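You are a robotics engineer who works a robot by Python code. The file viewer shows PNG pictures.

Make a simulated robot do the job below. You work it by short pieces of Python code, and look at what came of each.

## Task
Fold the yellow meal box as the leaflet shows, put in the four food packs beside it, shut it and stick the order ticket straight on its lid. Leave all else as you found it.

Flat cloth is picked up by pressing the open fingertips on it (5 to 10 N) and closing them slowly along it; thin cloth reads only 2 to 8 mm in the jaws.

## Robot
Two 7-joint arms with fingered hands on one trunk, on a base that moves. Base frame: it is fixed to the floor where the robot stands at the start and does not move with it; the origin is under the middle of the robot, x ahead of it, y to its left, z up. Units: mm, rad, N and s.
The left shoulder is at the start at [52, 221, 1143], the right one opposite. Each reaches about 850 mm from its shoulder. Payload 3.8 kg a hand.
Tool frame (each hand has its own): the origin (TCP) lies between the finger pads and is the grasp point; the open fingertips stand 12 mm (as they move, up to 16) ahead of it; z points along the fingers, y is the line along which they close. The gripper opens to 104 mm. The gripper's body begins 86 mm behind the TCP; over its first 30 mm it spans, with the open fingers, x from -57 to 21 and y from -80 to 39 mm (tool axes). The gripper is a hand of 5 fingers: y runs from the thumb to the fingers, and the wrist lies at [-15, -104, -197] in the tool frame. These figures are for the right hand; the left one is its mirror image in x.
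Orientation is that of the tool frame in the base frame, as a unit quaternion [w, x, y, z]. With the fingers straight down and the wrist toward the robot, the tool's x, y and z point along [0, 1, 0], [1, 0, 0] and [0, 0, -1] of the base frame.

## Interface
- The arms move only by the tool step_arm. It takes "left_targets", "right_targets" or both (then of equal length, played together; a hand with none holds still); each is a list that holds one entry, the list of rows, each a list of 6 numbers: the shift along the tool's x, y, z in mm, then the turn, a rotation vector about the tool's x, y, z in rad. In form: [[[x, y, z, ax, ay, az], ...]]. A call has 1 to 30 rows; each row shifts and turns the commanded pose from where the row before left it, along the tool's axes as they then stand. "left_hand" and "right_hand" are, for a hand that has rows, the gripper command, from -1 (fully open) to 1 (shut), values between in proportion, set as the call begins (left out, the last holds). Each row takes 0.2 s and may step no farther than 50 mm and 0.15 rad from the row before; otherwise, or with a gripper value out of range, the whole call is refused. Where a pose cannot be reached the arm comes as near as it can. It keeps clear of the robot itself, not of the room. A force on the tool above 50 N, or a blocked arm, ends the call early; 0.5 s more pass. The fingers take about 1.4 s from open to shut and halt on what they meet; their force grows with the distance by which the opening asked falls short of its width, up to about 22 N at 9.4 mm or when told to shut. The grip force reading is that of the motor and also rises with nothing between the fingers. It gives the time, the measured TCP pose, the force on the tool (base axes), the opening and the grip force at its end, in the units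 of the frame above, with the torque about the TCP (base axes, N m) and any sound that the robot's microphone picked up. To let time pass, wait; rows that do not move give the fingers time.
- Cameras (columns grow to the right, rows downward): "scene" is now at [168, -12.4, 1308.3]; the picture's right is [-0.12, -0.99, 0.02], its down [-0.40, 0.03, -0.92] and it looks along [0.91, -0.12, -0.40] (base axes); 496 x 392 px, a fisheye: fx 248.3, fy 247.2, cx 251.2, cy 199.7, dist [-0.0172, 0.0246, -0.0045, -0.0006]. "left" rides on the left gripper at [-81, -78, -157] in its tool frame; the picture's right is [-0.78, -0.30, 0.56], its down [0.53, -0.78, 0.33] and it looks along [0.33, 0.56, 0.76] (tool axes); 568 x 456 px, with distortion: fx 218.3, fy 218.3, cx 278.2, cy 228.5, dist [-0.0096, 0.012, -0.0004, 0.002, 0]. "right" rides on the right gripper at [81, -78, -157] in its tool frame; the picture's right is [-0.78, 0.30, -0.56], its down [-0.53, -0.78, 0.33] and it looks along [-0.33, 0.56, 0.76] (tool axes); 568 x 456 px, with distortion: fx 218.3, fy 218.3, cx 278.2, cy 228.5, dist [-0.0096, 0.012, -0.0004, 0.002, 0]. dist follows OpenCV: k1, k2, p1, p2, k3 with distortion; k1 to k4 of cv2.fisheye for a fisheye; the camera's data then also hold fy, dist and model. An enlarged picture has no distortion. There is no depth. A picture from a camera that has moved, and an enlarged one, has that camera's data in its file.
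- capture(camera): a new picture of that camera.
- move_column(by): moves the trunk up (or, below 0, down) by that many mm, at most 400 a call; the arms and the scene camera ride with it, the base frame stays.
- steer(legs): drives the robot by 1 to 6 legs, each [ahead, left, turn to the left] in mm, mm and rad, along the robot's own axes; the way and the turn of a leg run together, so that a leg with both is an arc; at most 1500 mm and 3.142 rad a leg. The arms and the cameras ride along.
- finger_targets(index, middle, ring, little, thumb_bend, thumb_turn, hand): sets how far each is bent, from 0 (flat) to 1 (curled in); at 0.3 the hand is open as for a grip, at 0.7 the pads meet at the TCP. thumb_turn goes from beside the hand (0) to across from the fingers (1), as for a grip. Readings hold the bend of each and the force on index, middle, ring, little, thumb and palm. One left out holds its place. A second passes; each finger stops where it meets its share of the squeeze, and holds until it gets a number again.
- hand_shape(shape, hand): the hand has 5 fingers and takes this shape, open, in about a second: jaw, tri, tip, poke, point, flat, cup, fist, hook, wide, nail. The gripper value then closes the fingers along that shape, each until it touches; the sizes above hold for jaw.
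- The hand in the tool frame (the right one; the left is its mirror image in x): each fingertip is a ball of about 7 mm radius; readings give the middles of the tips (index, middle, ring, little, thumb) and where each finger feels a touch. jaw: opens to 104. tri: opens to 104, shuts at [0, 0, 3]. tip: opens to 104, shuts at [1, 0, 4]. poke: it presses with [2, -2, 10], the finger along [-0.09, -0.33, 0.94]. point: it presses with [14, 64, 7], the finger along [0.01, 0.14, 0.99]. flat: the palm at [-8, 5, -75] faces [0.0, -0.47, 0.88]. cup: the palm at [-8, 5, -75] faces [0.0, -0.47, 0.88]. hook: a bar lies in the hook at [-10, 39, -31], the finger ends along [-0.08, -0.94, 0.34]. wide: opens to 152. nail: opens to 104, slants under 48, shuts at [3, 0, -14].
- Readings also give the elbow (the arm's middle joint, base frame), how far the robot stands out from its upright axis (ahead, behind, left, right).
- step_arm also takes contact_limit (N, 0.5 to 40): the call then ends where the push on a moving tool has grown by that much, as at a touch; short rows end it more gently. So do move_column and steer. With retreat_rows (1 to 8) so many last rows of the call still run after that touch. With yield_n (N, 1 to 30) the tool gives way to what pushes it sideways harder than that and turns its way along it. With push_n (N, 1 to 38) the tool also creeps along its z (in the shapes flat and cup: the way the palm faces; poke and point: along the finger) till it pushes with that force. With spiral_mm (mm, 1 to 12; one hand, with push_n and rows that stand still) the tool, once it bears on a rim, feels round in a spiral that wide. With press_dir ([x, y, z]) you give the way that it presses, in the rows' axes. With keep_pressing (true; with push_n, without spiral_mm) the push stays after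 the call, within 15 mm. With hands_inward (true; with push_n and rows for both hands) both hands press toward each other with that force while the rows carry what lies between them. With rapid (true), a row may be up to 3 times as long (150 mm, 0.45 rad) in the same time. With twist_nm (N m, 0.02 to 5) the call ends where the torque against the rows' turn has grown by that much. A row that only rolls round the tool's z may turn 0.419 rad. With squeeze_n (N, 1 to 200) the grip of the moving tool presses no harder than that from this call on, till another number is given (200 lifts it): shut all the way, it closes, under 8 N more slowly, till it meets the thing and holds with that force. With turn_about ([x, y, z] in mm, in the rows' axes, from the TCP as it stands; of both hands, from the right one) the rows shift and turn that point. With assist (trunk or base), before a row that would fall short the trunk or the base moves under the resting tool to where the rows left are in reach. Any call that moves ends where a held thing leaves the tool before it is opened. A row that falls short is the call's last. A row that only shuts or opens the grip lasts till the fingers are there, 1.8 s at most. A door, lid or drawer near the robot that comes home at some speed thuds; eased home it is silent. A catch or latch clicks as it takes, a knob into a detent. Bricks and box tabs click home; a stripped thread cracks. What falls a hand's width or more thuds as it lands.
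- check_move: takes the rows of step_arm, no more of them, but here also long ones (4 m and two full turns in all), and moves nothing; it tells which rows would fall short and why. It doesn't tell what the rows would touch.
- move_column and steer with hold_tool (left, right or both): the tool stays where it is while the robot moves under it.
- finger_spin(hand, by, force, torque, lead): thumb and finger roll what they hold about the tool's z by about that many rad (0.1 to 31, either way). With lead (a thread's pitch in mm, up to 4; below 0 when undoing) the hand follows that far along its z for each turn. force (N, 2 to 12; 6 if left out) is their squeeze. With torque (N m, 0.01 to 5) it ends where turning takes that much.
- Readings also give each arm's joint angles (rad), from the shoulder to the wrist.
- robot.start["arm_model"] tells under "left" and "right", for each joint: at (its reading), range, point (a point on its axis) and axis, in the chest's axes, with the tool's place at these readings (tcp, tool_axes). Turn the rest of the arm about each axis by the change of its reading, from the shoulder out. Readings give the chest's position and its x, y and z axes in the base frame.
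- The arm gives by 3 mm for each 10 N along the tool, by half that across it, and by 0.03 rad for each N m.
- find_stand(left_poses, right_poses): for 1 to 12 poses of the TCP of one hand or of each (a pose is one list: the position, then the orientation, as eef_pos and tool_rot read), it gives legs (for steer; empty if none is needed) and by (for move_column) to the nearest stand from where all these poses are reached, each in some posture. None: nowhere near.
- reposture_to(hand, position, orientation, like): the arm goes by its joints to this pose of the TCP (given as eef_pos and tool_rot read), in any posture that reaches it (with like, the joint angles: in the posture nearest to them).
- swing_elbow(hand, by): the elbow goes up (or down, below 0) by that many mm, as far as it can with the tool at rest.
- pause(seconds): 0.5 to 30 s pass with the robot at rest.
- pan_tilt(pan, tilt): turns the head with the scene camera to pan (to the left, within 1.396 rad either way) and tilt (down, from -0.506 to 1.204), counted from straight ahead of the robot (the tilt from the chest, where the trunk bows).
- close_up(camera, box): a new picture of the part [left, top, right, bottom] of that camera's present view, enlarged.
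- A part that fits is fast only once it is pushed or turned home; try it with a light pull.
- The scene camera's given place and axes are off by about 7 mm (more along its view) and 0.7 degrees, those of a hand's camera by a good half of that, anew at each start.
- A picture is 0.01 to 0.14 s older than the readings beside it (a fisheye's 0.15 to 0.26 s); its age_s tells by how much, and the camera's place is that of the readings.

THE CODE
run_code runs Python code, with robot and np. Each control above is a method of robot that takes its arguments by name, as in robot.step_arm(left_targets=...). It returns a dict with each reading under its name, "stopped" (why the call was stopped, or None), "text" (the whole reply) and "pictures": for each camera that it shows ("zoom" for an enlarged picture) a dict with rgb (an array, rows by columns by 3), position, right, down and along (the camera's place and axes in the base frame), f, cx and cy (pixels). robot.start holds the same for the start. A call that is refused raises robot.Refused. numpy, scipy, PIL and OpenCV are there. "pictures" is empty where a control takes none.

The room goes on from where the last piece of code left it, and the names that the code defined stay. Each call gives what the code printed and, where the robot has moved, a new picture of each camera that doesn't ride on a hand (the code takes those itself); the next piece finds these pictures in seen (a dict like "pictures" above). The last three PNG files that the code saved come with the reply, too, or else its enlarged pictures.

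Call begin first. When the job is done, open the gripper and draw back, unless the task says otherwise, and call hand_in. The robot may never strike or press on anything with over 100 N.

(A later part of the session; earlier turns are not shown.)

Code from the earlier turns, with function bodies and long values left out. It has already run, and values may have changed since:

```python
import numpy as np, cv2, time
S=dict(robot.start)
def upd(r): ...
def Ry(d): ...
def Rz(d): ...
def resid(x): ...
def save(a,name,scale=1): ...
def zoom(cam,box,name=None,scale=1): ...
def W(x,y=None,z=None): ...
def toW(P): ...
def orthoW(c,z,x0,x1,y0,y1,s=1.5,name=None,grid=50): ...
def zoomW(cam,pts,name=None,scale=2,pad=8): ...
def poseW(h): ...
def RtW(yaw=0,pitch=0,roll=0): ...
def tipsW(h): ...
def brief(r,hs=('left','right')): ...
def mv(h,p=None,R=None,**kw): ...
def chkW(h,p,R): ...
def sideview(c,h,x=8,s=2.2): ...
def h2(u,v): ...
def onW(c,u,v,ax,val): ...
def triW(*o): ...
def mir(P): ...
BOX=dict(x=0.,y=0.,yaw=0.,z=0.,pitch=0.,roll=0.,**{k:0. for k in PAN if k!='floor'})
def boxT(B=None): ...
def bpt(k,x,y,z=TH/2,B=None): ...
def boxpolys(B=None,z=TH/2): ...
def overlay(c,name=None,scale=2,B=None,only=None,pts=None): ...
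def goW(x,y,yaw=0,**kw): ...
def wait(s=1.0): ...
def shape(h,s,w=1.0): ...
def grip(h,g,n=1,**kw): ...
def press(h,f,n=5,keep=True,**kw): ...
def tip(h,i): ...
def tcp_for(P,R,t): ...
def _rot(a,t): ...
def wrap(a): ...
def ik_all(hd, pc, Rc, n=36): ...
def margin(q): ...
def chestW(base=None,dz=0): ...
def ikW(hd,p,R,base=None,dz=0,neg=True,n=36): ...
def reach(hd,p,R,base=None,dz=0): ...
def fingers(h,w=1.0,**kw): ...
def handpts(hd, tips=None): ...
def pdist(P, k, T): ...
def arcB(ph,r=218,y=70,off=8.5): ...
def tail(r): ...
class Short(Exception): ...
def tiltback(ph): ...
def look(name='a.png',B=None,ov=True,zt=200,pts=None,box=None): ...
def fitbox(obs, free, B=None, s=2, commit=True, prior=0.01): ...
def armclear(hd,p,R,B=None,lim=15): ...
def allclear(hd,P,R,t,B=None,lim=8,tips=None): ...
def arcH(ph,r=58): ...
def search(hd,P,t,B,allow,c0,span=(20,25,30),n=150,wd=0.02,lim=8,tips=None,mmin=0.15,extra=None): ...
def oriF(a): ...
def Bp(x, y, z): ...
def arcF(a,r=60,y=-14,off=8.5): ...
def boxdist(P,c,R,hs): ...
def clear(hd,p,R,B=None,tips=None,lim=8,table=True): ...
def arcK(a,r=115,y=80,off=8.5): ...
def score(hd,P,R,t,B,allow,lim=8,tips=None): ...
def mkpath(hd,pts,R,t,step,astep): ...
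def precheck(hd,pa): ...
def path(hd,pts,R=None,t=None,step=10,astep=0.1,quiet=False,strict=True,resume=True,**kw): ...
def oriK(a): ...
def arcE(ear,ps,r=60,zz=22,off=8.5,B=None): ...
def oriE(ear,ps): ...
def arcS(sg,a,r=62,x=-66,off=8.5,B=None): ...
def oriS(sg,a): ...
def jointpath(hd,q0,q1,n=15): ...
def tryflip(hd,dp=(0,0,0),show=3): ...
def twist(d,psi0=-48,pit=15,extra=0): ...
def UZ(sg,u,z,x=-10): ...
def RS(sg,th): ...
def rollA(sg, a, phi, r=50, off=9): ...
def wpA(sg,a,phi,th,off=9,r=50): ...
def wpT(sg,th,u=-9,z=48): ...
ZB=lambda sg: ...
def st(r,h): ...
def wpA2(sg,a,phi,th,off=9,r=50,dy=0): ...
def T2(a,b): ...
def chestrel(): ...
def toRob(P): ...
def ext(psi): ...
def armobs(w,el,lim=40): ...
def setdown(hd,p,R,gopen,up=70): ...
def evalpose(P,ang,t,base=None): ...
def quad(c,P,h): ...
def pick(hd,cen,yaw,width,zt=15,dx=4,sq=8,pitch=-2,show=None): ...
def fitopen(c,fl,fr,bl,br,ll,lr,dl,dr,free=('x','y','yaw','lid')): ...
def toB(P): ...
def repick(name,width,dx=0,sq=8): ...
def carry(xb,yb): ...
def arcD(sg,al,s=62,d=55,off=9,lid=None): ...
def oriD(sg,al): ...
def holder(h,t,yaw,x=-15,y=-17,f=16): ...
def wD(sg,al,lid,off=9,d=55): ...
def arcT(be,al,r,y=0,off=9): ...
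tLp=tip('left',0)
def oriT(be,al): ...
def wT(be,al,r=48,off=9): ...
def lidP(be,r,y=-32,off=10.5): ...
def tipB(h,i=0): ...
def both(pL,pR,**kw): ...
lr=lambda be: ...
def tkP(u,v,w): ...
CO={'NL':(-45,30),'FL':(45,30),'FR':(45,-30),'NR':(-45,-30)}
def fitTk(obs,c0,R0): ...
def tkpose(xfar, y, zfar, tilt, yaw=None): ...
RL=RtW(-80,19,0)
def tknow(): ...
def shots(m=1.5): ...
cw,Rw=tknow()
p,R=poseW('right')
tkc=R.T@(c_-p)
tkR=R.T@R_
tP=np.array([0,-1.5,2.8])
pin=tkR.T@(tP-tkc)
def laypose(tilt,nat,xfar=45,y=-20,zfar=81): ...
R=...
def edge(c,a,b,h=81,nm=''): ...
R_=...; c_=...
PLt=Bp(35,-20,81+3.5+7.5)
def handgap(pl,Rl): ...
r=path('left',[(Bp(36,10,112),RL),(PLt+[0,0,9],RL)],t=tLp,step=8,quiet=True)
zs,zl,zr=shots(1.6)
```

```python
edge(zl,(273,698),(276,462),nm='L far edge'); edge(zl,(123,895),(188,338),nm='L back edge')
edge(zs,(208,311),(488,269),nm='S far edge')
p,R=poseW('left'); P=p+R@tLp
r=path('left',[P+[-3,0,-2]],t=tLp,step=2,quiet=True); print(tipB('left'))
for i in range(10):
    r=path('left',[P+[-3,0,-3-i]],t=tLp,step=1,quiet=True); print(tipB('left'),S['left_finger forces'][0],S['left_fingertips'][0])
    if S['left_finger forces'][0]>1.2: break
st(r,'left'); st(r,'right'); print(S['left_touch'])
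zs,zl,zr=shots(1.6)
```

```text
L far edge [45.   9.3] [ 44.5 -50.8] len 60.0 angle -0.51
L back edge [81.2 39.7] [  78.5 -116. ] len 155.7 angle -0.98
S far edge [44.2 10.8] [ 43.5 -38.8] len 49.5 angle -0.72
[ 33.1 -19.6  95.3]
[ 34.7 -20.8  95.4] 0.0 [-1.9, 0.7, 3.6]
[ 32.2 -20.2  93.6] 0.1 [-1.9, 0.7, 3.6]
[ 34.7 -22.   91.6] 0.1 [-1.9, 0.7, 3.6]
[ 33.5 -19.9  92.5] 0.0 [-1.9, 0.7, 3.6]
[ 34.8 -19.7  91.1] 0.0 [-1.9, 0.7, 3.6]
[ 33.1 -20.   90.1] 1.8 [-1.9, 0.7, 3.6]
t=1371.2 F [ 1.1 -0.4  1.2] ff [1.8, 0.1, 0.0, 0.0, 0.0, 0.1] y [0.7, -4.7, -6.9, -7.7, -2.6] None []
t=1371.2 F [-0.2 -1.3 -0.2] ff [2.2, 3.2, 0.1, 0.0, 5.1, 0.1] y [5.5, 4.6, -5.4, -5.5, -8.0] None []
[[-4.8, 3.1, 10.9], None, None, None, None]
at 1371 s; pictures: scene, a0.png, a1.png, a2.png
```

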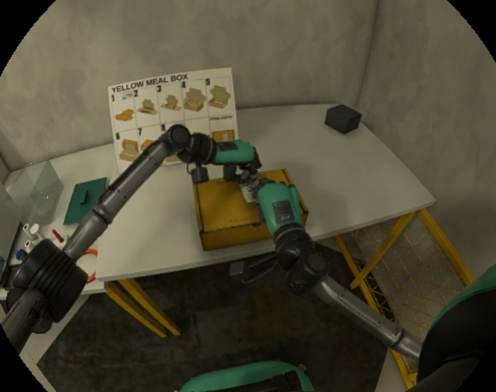

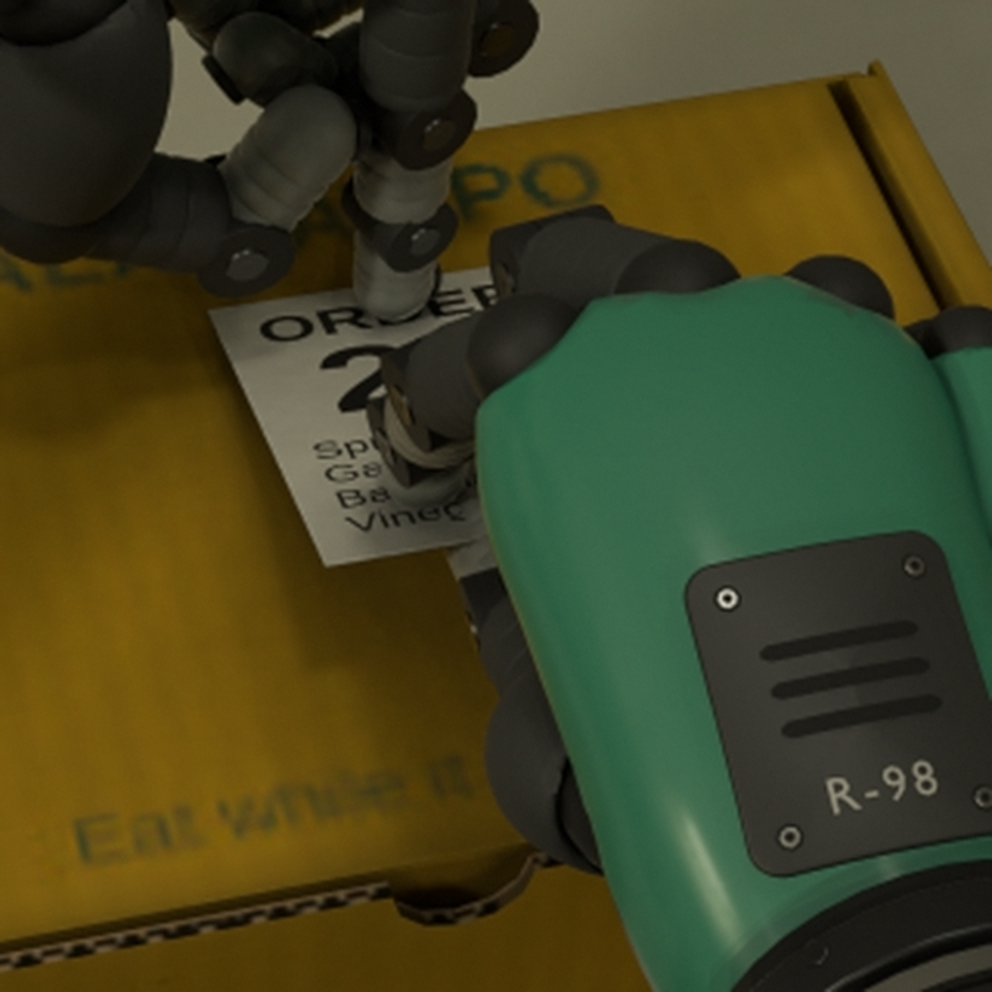

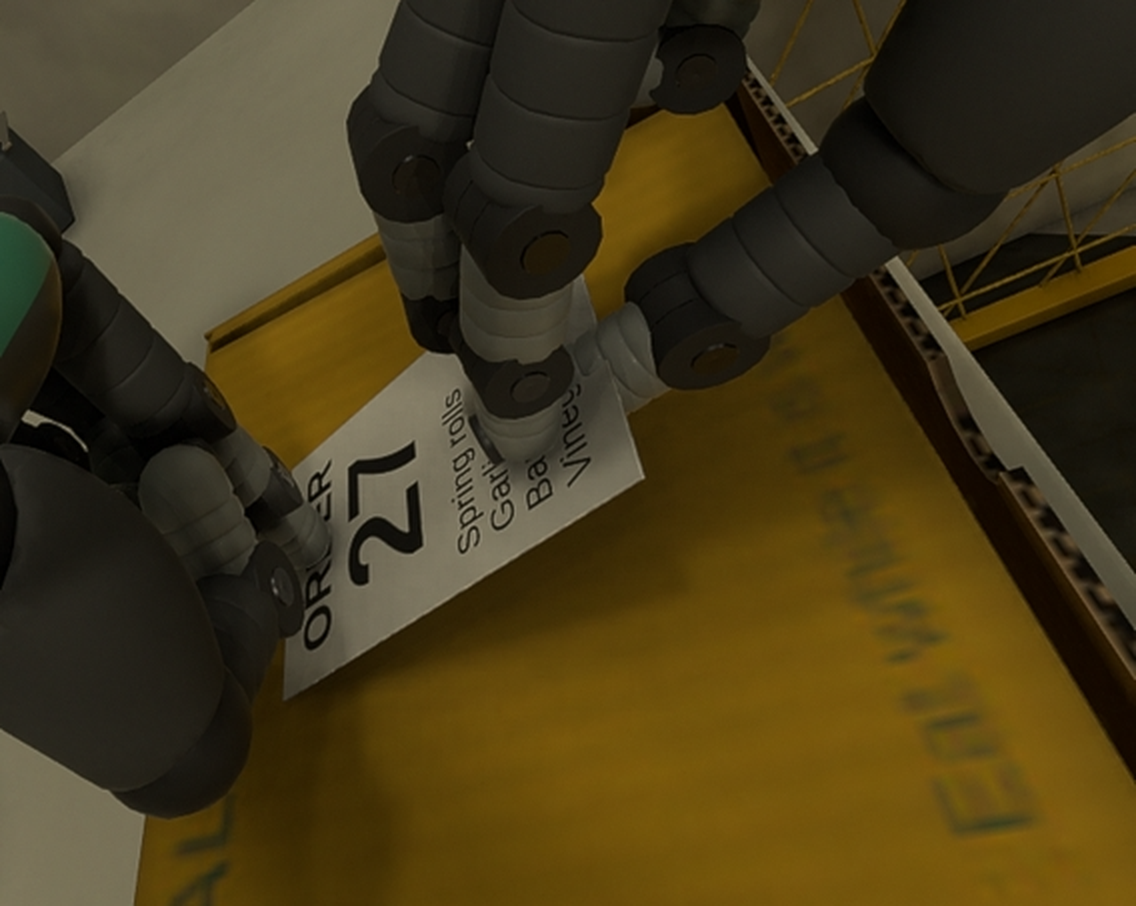

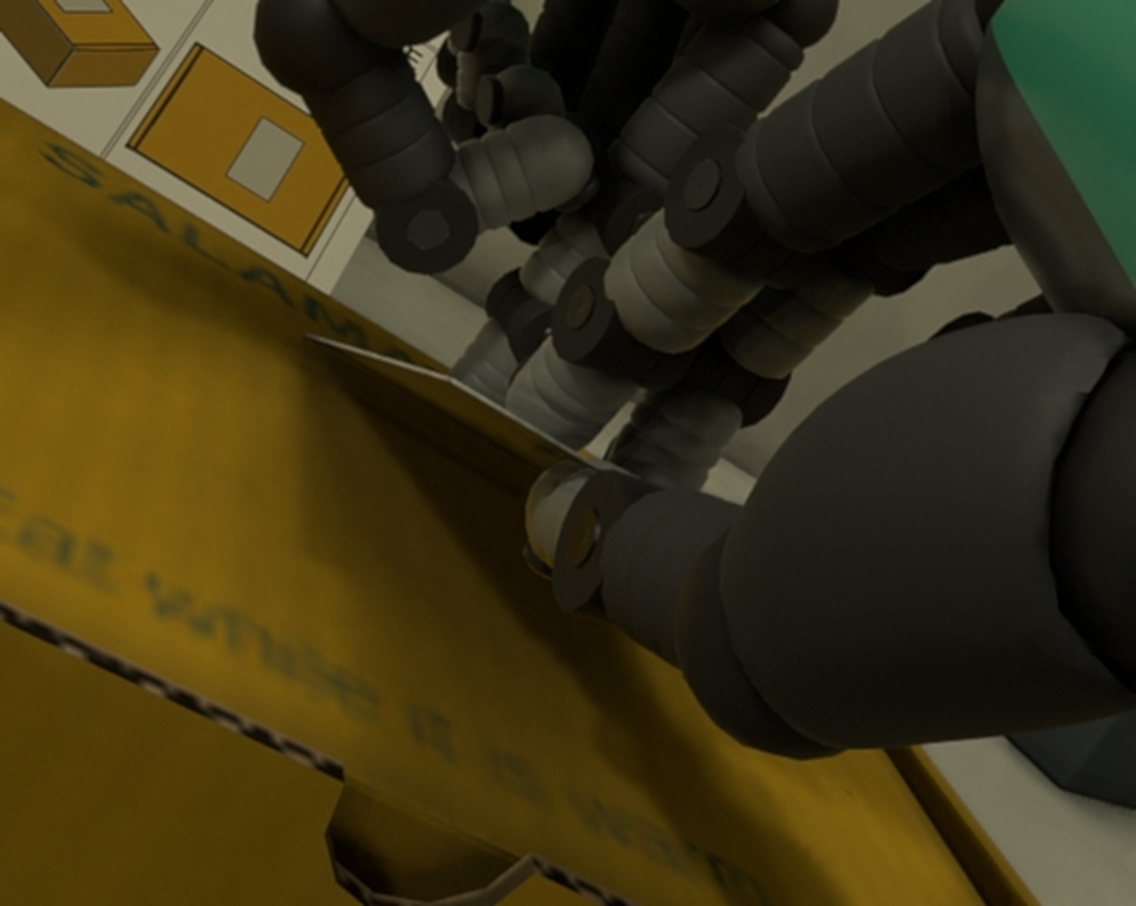

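```python
r=press('left',2.5,n=4,keep=True); print(tipB('left'),S['left_finger forces'])
r=grip('right',0.72,4); wait(1.0); st(r,'right'); print(S['right_fingertips'],S['right_touch'],tipB('right',4),tipB('left'),S['left_finger forces'],r.get('heard'))
zs,zl,zr=shots(1.6)
```

```text
t=1372.2 stopped=None ['left_mean force: [1.04, 0.06, 2.83]', 'left_still pressing with: 2.5', 'left_touch: [[-5.3, 2.7, 11.1], -, -, -, -]', 'right_mean force: [-0.17, -0.23, 0.44]', 'right_touch: [[8.8, 0.0, 5.8], [-7.7, -0.3, 7.0], -, -, [-0.3, -2.9, -1.8]]']
 left pW=[ 10.1 226.1  93.2] z=[ 0.06 -0.32 -0.95] y=[ 0.17 -0.93  0.32] F=[1.2 0.3 2.2] w=0.0 ff=[3.0, 0.0, 0.0, 0.0, 0.0, 0.0]
[ 33.2 -19.9  90. ] [3.0, 0.0, 0.0, 0.0, 0.0, 0.0]
t=1374.3 F [ 0.6  1.  -0.7] ff [0.0, 0.1, 0.0, 0.0, 0.4, 0.0] y [13.5, 14.3, -6.4, -9.7, -16.4] None []
[[7.9, 13.5, 3.6], [-8.3, 14.3, 3.9], [-25.6, -6.4, -54.6], [-35.7, -9.7, -62.5], [0.2, -16.4, 3.5]] [None, None, None, None, [0.7, -12.5, -4.2]] [-38.8 -17.7  91.6] [ 33.5 -21.2  90.2] [2.8, 0.1, 0.0, 0.0, 0.0, 0.0] None
at 1375 s; pictures: scene, a0.png, a1.png, a2.png
```

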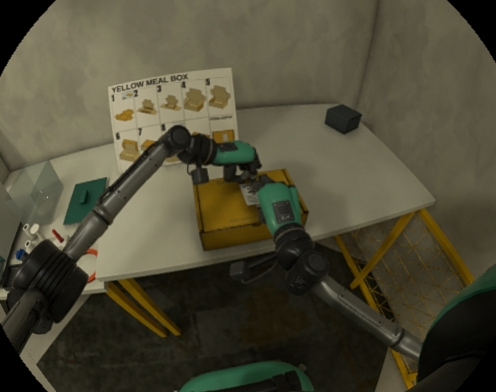

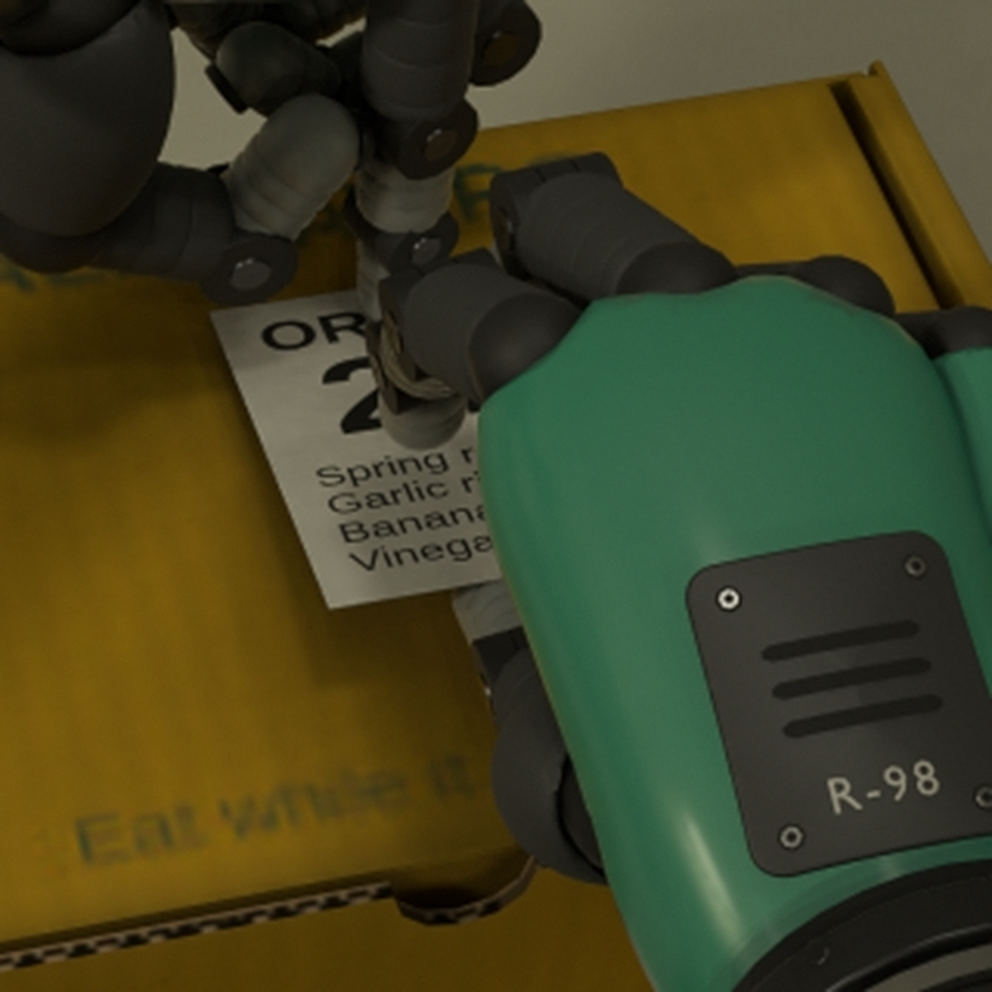

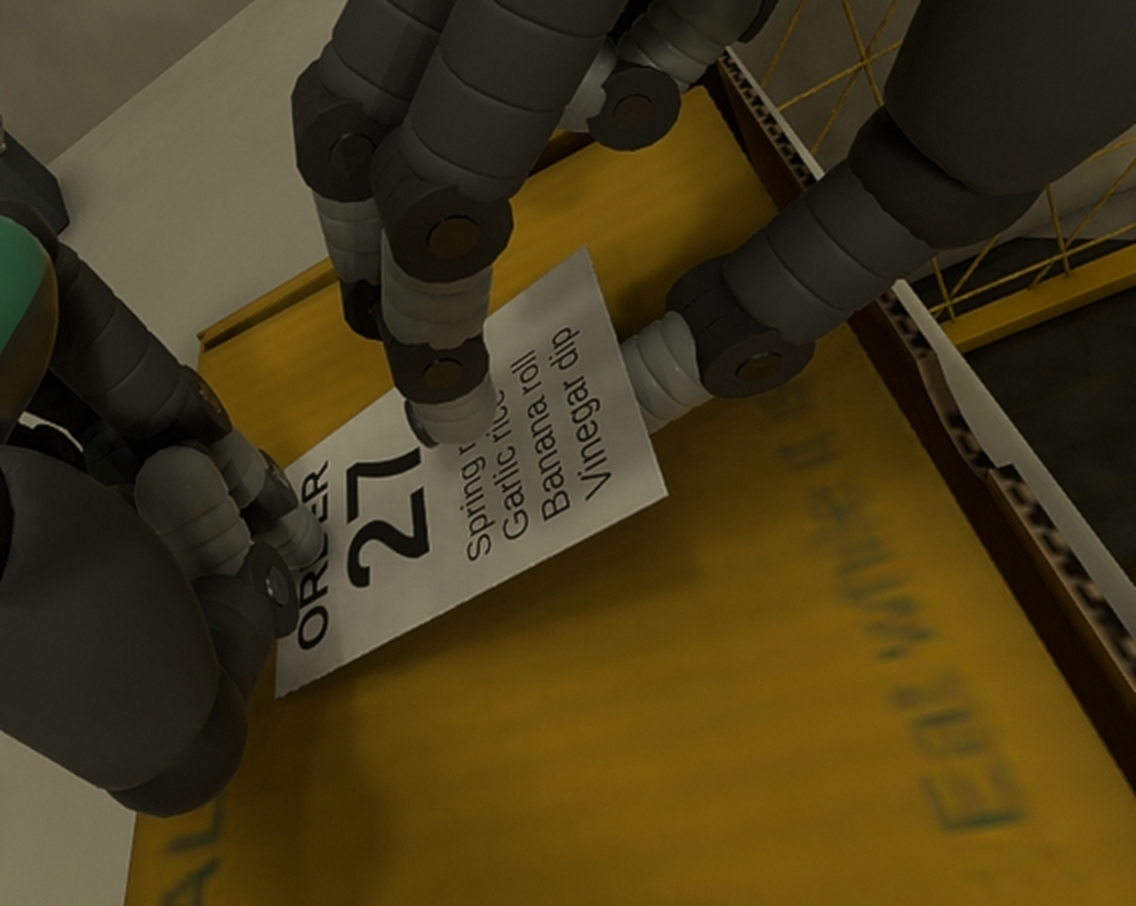

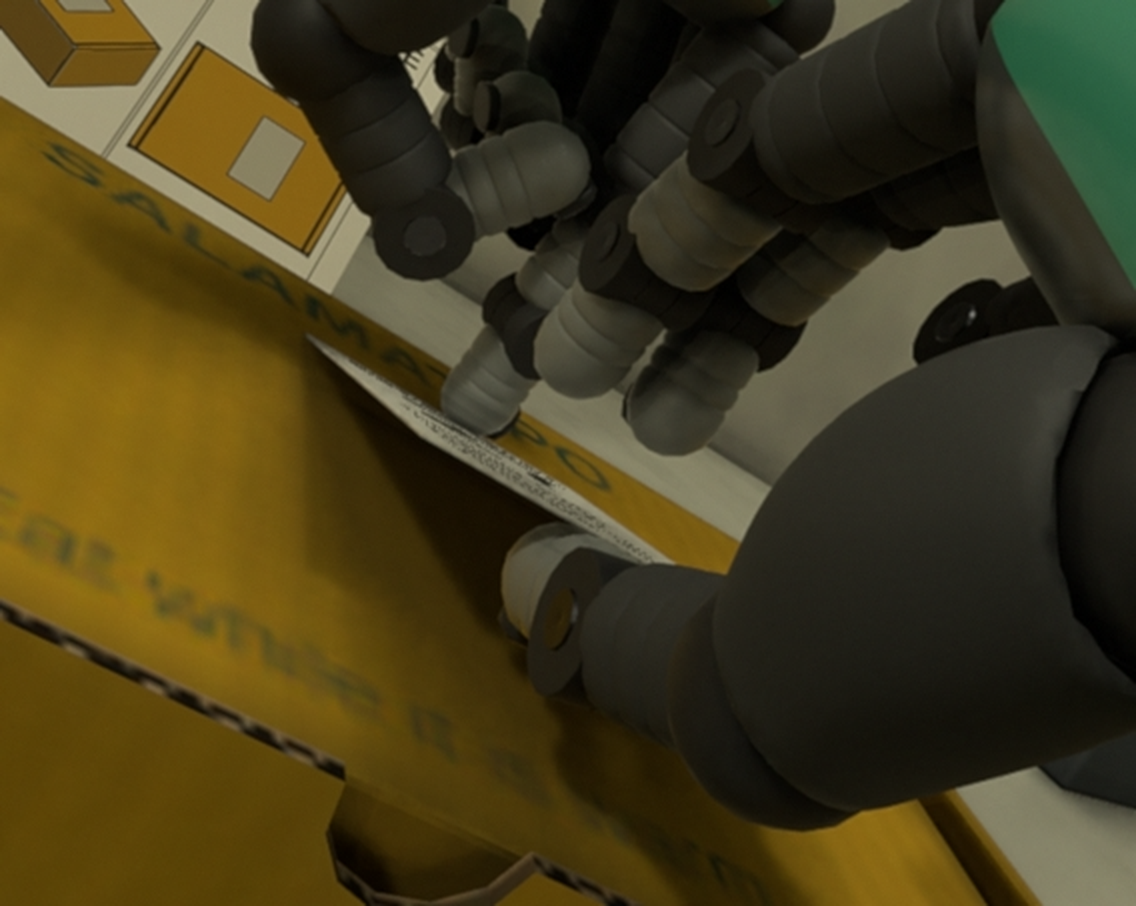

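```python
p,R=poseW('right')
r=path('right',[p+[-20,0,0]],step=1,quiet=True); st(r,'right'); print(S['right_touch'],tipB('right',4),tipB('left'),S['left_finger forces'],r.get('heard'),tail(r))
wait(1.0); print(tipB('left'),S['left_finger forces'])
def shots2():
    P=[Bp(a,b,81) for a in (-80,80) for b in (-70,30)]
    return zoomW('scene',P,'a0.png'),zoomW('left',P,'a1.png'),zoomW('right',P,'a2.png')
zs,zl,zr=shots2()
```

```text
t=1380.0 F [0.5 0.5 0. ] ff [0.0, 0.1, 0.0, 0.1, 0.1, 0.0] y [13.5, 14.3, -6.4, -9.7, -15.9] None []
[None, None, None, None, [0.7, -12.5, -4.2]] [-60.  -17.   92.1] [ 35.  -23.   86.2] [2.8, 0.0, 0.0, 0.1, 0.0, 0.0] None ['left_still pressing with: 2.5', 'left_touch: [[-5.0, 4.2, 11.0], -, -, -, -]']
[ 34.6 -19.5  85.7] [3.0, 0.0, 0.0, 0.1, 0.1, 0.0]
at 1381 s; pictures: scene, a0.png, a1.png, a2.png
```

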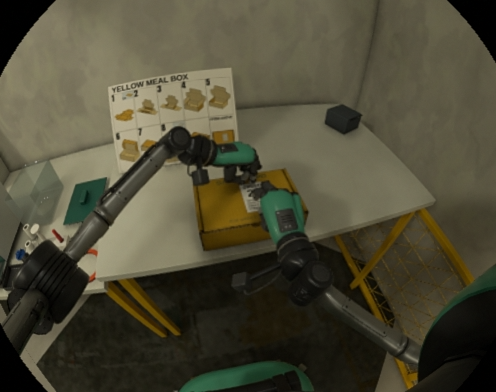

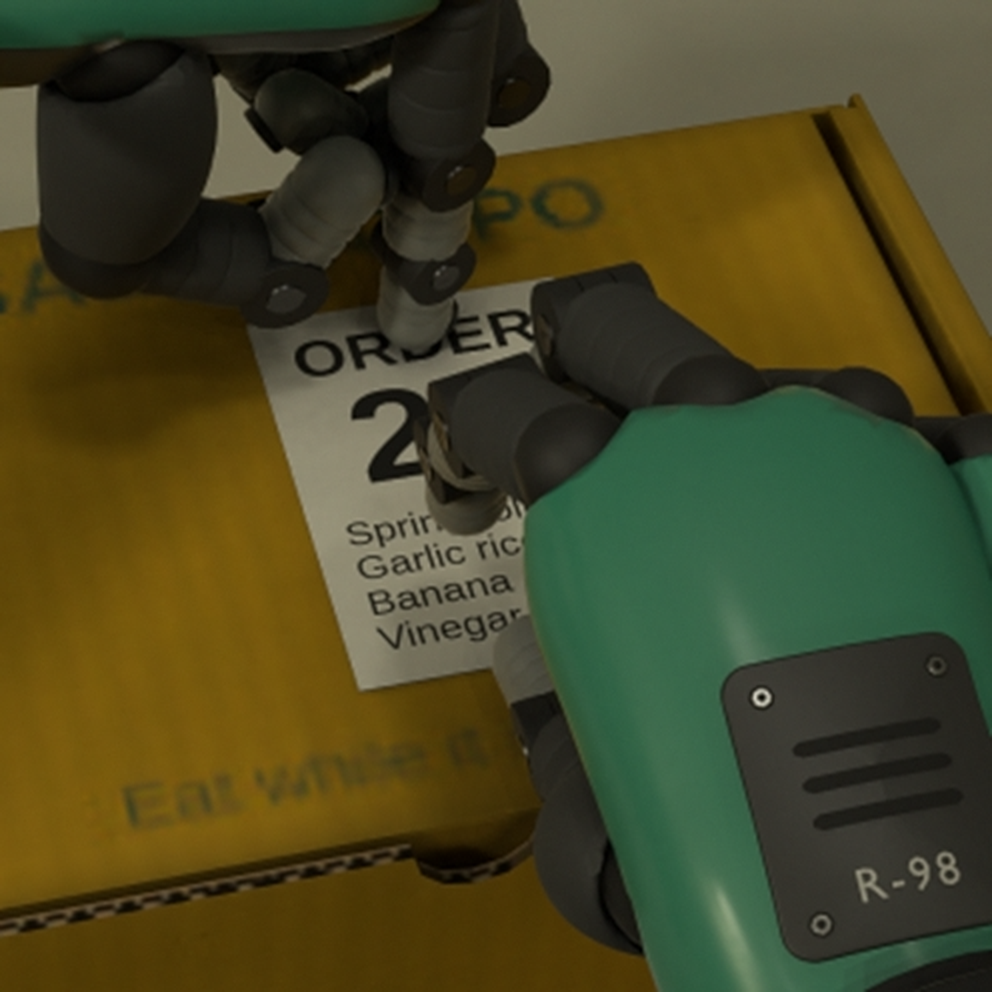

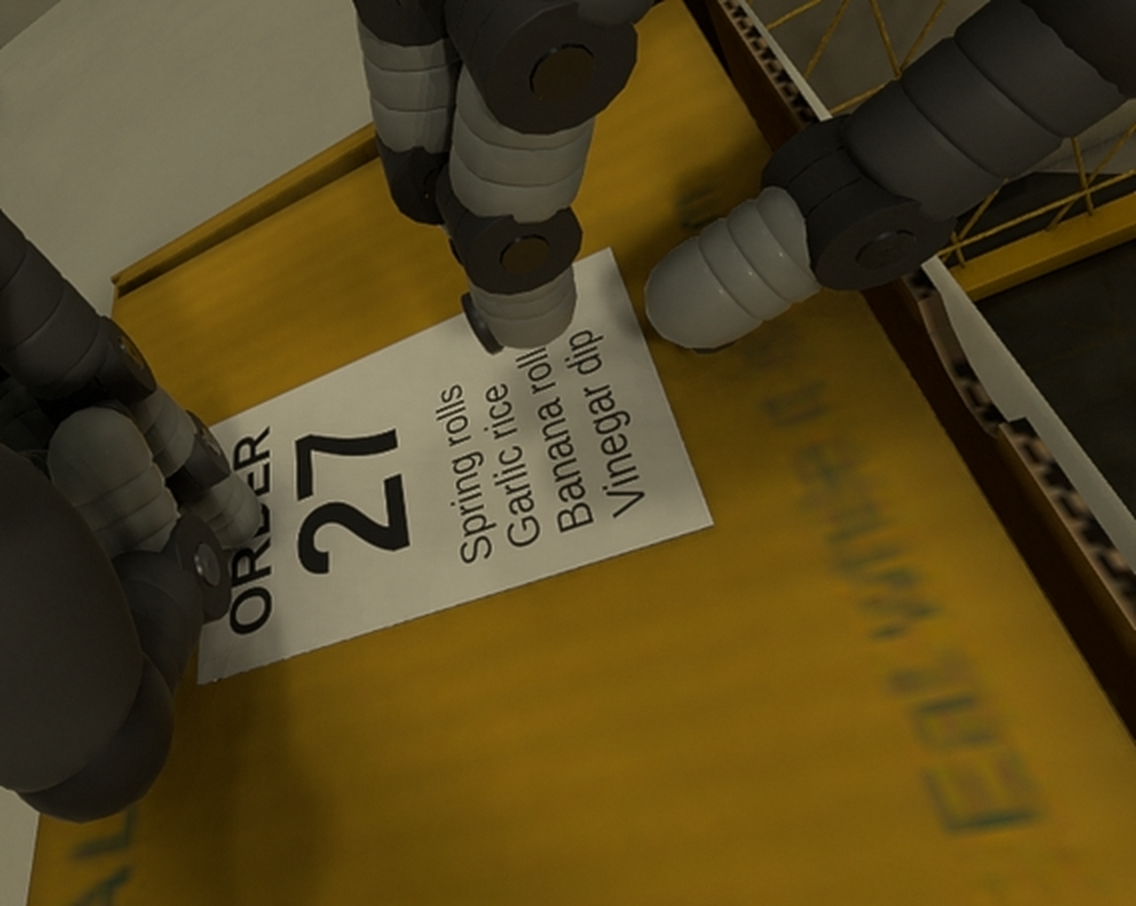

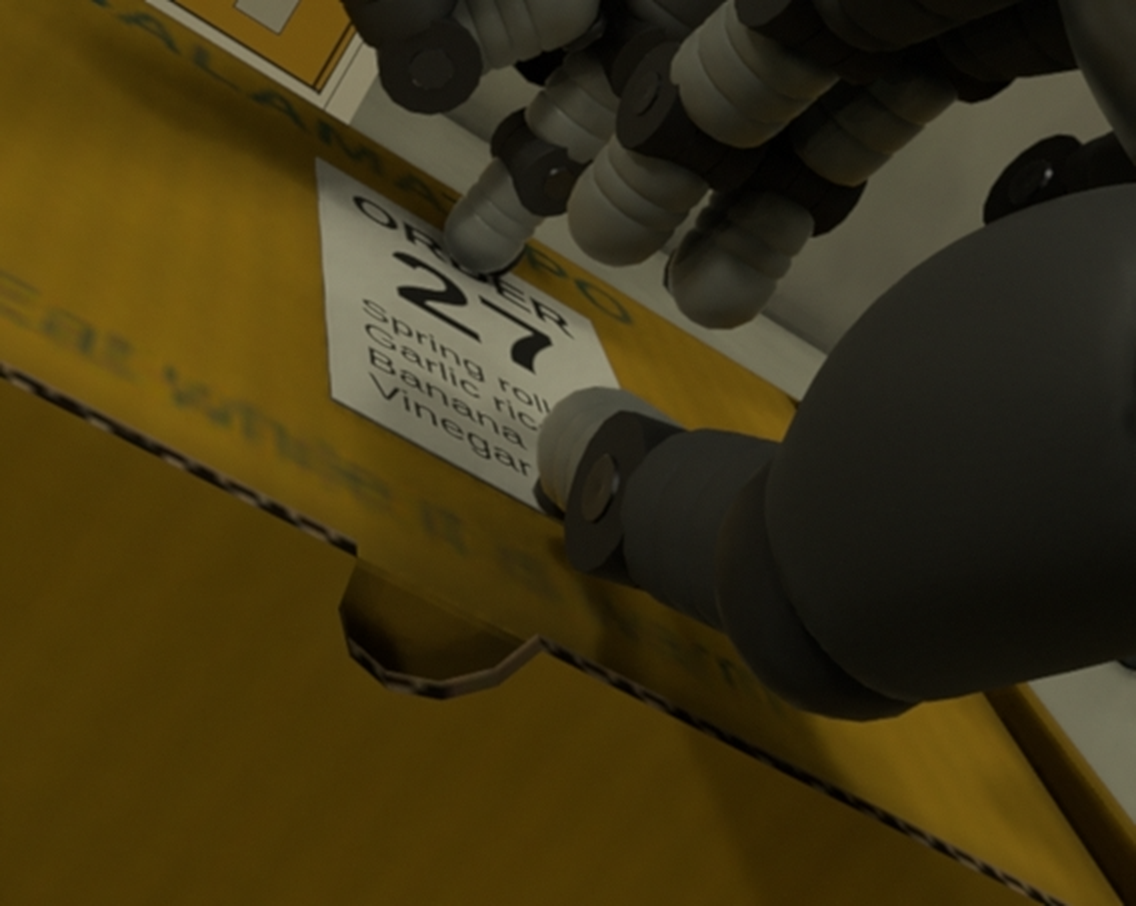

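```python
p,R=poseW('right')
r=path('right',[p+[-5,0,20],p+[0,-60,50],(np.array([-40,30,170.]),RtW(15,55,0))],step=15,quiet=True)
p,R=poseW('left')
r=path('left',[p+[0,0,10]],step=2,quiet=True); st(r,'left')
r=path('left',[p+[20,60,70]],step=15,quiet=True)
zs=look('a0.png',ov=False,box=[[-115,105,60],[-115,380,60],[70,105,90],[70,380,90]])
zl=zoomW('left',[Bp(a,b,81) for a in (-85,85) for b in (-120,60)],'a1.png')
```

```text
t=1386.2 F [0.3 0.5 0.6] ff [0.1, 0.1, 0.0, 0.0, 0.1, 0.0] y [1.2, -4.7, -6.9, -7.7, -3.3] None []
at 1388 s; pictures: scene, a0.png, a1.png
```

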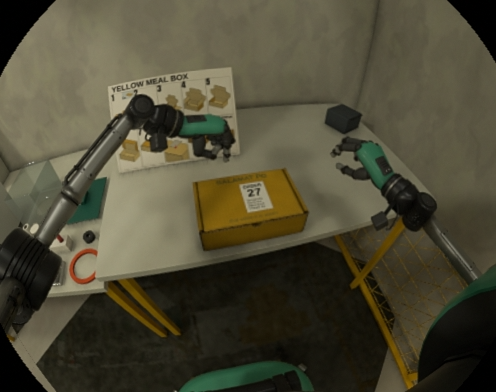

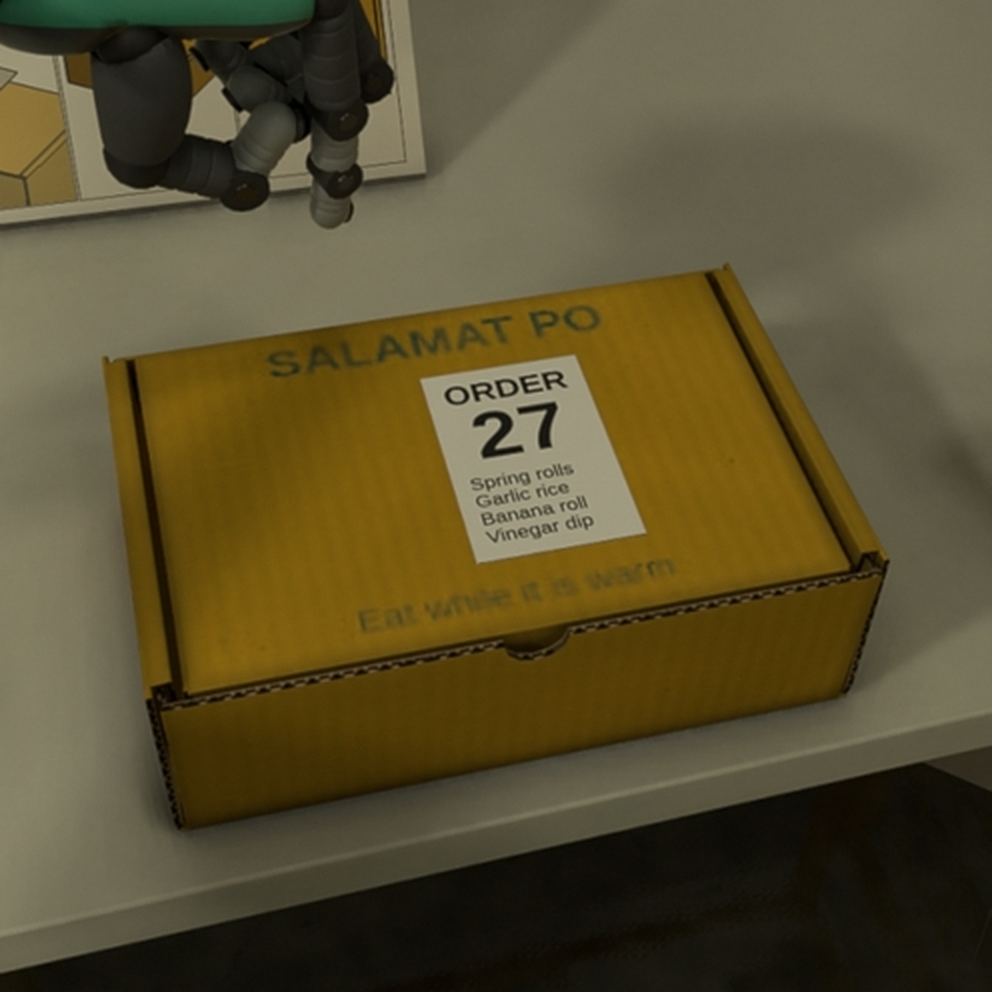

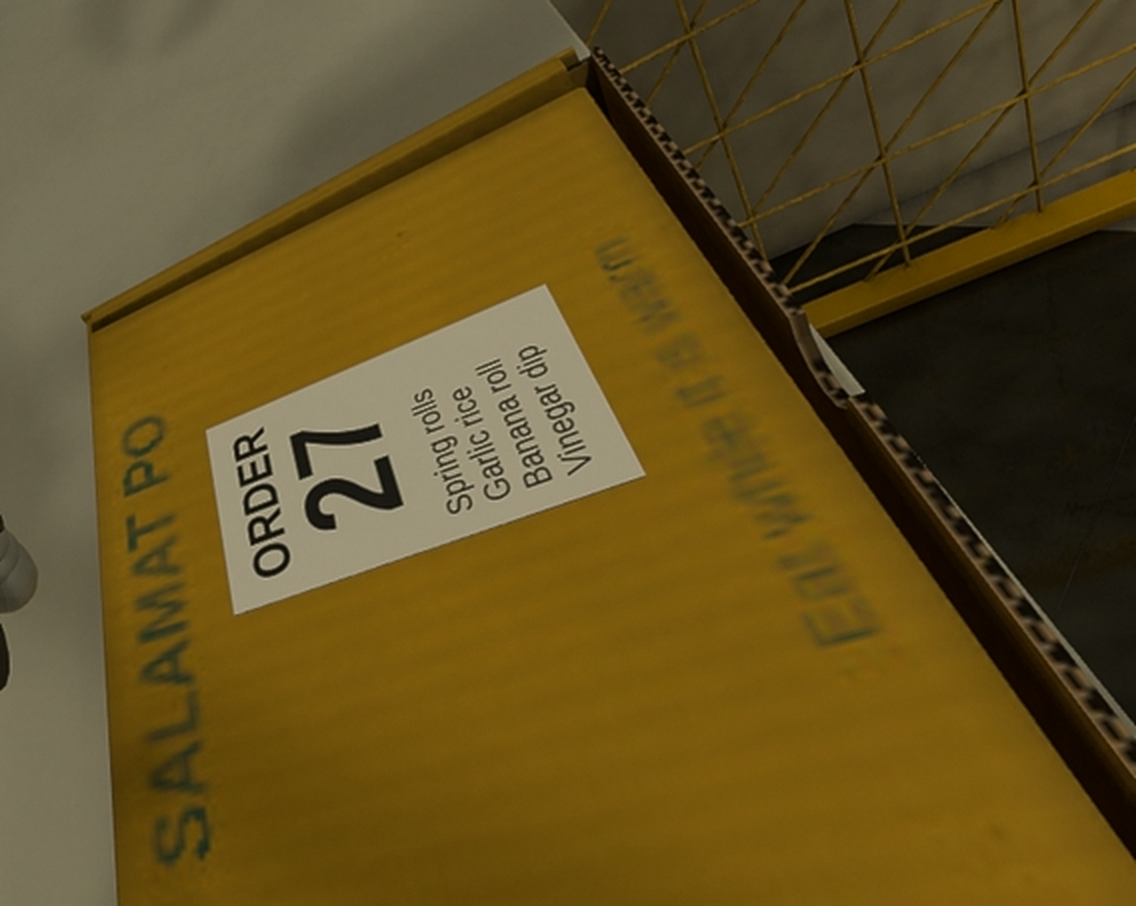

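```python
import cv2
def lidmap(lid,tk):
    H=cv2.getPerspectiveTransform(np.float32(lid),np.float32([(78,112.3),(78,-112.3),(-78,-112.3),(-78,112.3)]))
    Q=cv2.perspectiveTransform(np.float32([tk]),H)[0]; e=(Q[0]-Q[3]+Q[1]-Q[2])/2; f=(Q[0]-Q[1]+Q[3]-Q[2])/2
    print('centre',Q.mean(0).round(1),'size',np.linalg.norm(e).round(1),np.linalg.norm(f).round(1),'angle',np.degrees(np.arctan2(e[1],e[0])).round(2),(np.degrees(np.arctan2(f[1],f[0]))-90).round(2))
lidmap([(135,359),(705,272),(851,566),(187,694)],[(420,379),(574,354),(647,532),(477,562)])
RLp=RtW(-80,19,0)
def dab(x,y,f=6):
    P=Bp(x,y,81+7.5)
    path('left',[(P+[0,0,7],RLp)],t=tLp,step=15,quiet=True)
    r=path('left',[(P+[0,0,-4],RLp)],t=tLp,step=1.5,quiet=True,contact_limit=2.5)
    r=upd(robot.step_arm(left_targets=[[[0]*6]*10],push_n=f)); print((x,y),tipB('left'),'F',S['left_mean force'],S['left_finger forces'][0],S['left_fingertips'][0],r.get('heard'),r['stopped'])
    p,R=poseW('left'); path('left',[p+[0,0,10]],step=3,quiet=True)
path('left',[(Bp(10,0,125),RLp)],t=tLp,step=15,quiet=True)
dab(0,-20)
zs,zl,zr=zoomW('scene',[Bp(a,b,81) for a in (-85,85) for b in (-125,125)],'a0.png'),zoomW('left',[Bp(a,b,81) for a in (-85,85) for b in (-120,60)],'a1.png'),None
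```

```text
centre [ -1.6 -18.7] size 91.0 59.9 angle 0.2 -0.17
(0, -20) [ -3.  -12.7  87.3] F [0.71, -1.11, 5.65] 6.9 [-2.8, -6.6, -0.6] None None
at 1396 s; pictures: scene, a0.png, a1.png
```

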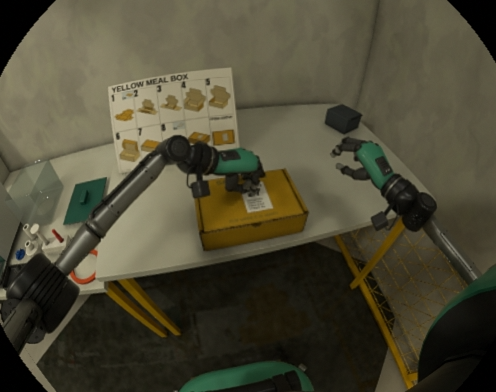

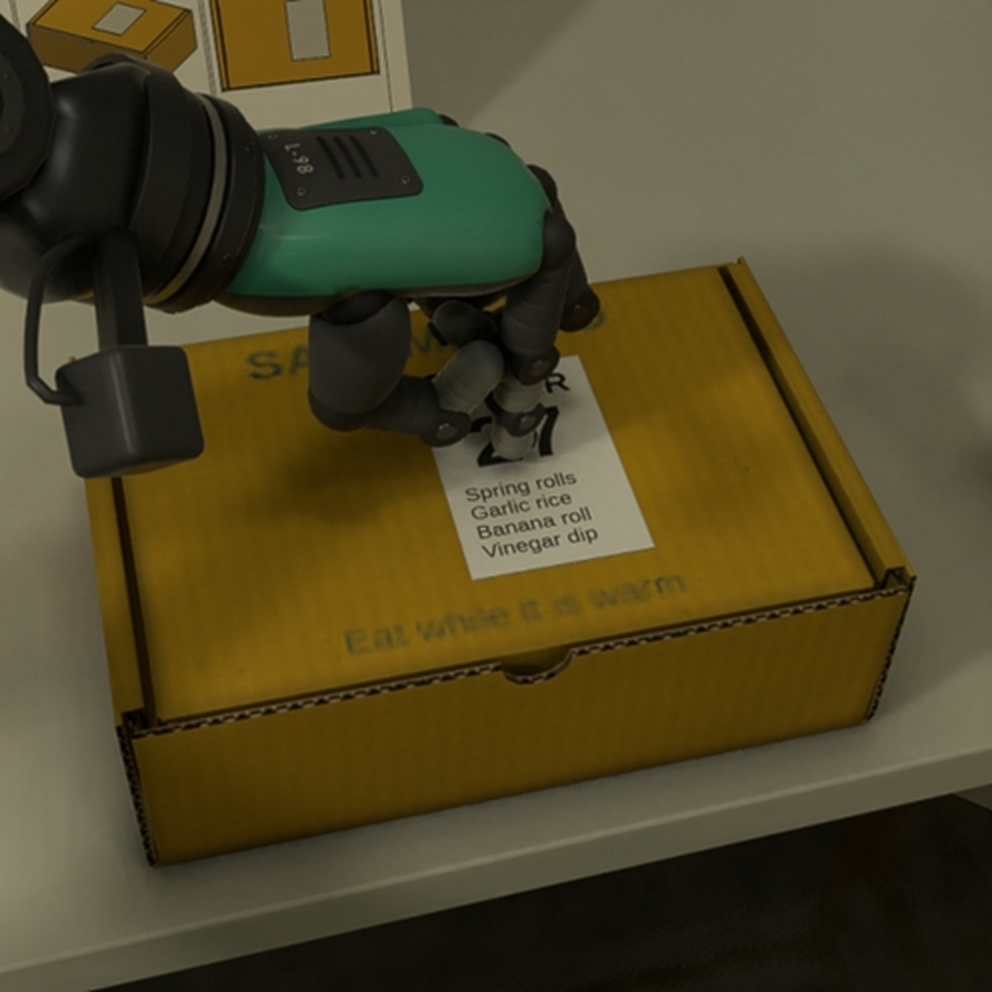

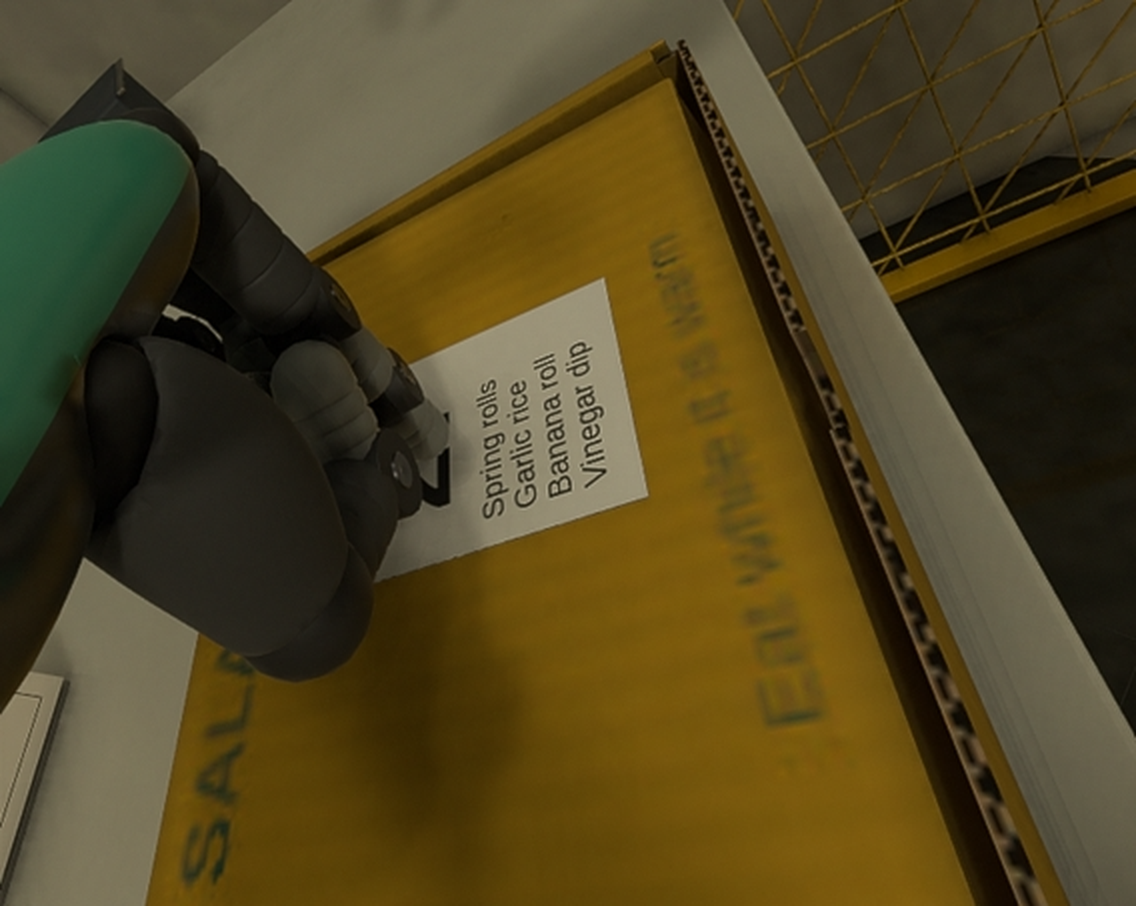

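```python
RLp=RtW(-80,24,0)
for x,y,f in [(33,-4,6),(33,-41,6),(-34,-41,6),(-34,-4,6),(-2,-22,8)]: dab(x,y,f)
p,R=poseW('left'); path('left',[p+[0,0,15],p+[45,60,60]],step=15,quiet=True)
zs=look('a0.png',ov=False,box=[[-115,105,60],[-115,380,60],[70,105,90],[70,380,90]])
zl=zoomW('left',[Bp(a,b,81) for a in (-85,85) for b in (-120,60)],'a1.png')
```

```text
t=1399.0 stopped=stopped in row 8 (left hand): the force on the tool changed by as much as was asked; the commanded pose now lies on the row's line, as far along as the tool got ['left_touch: [[-3.3, 0.4, 9.4], -, -, -, -]', "stopped in row 8 (left hand): the force on the tool changed by as much as was asked; the commanded pose now lies on the row's line, as far along as the tool got"]
 left pW=[  8.7 243.1  89.8] z=[ 0.07 -0.4  -0.92] y=[ 0.16 -0.9   0.4 ] F=[-0.4  0.3  0.6] w=0.0 ff=[1.3, 0.1, 0.0, 0.1, 0.1, 0.0]
  pt [  7.2 240.7  87.9] q [1.047, 0.154, -0.894, 1.115, 1.543, -0.929, -0.953]
(33, -4) [31.7 -3.7 86.9] F [0.02, 1.24, 5.18] 6.5 [-2.3, 1.6, 3.3] None None
t=1406.1 stopped=stopped in row 8 (left hand): the force on the tool changed by as much as was asked; the commanded pose now lies on the row's line, as far along as the tool got ['left_touch: [[-3.8, 1.2, 10.2], -, -, -, -]', "stopped in row 8 (left hand): the force on the tool changed by as much as was asked; the commanded pose now lies on the row's line, as far along as the tool got"]
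 left pW=[  9.8 206.   89.6] z=[ 0.07 -0.4  -0.91] y=[ 0.16 -0.9   0.41] F=[-0.5 -0.5  0.9] w=0.0 ff=[1.5, 0.0, 0.0, 0.0, 0.1, 0.1]
  pt [  8.3 203.6  87.7] q [1.072, 0.052, -0.902, 1.021, 1.511, -0.902, -0.951]
(33, -41) [ 34.2 -38.1  84.7] F [0.25, -0.04, 5.07] 5.8 [-1.9, -0.4, 2.6] None None
(-34, -41) [-33.5 -42.1  83.8] F [-0.74, 0.31, 4.91] 5.6 [-1.6, 1.2, 3.8] None None
(-34, -4) [-33.2  -5.1  85. ] F [-0.11, 0.9, 5.21] 5.6 [-1.6, 1.2, 3.8] None None
t=1426.0 stopped=stopped in row 9 (left hand): the force on the tool changed by as much as was asked; the commanded pose now lies on the row's line, as far along as the tool got ['left_touch: [[-3.6, -0.5, 9.1], -, -, -, -]', "stopped in row 9 (left hand): the force on the tool changed by as much as was asked; the commanded pose now lies on the row's line, as far along as the tool got"]
 left pW=[-24.4 223.8  88.1] z=[ 0.07 -0.4  -0.92] y=[ 0.16 -0.9   0.4 ] F=[ 0.6 -0.6  1.1] w=0.0 ff=[1.3, 0.0, 0.0, 0.1, 0.0, 0.0]
  pt [-25.9 221.3  86.2] q [0.972, 0.178, -0.906, 1.286, 1.436, -0.901, -0.817]
(-2, -22) [ -0.8 -22.8  84.8] F [-0.15, 0.88, 7.1] 7.2 [-1.6, 1.2, 3.8] None None
at 1431 s; pictures: scene, a0.png, a1.png
```

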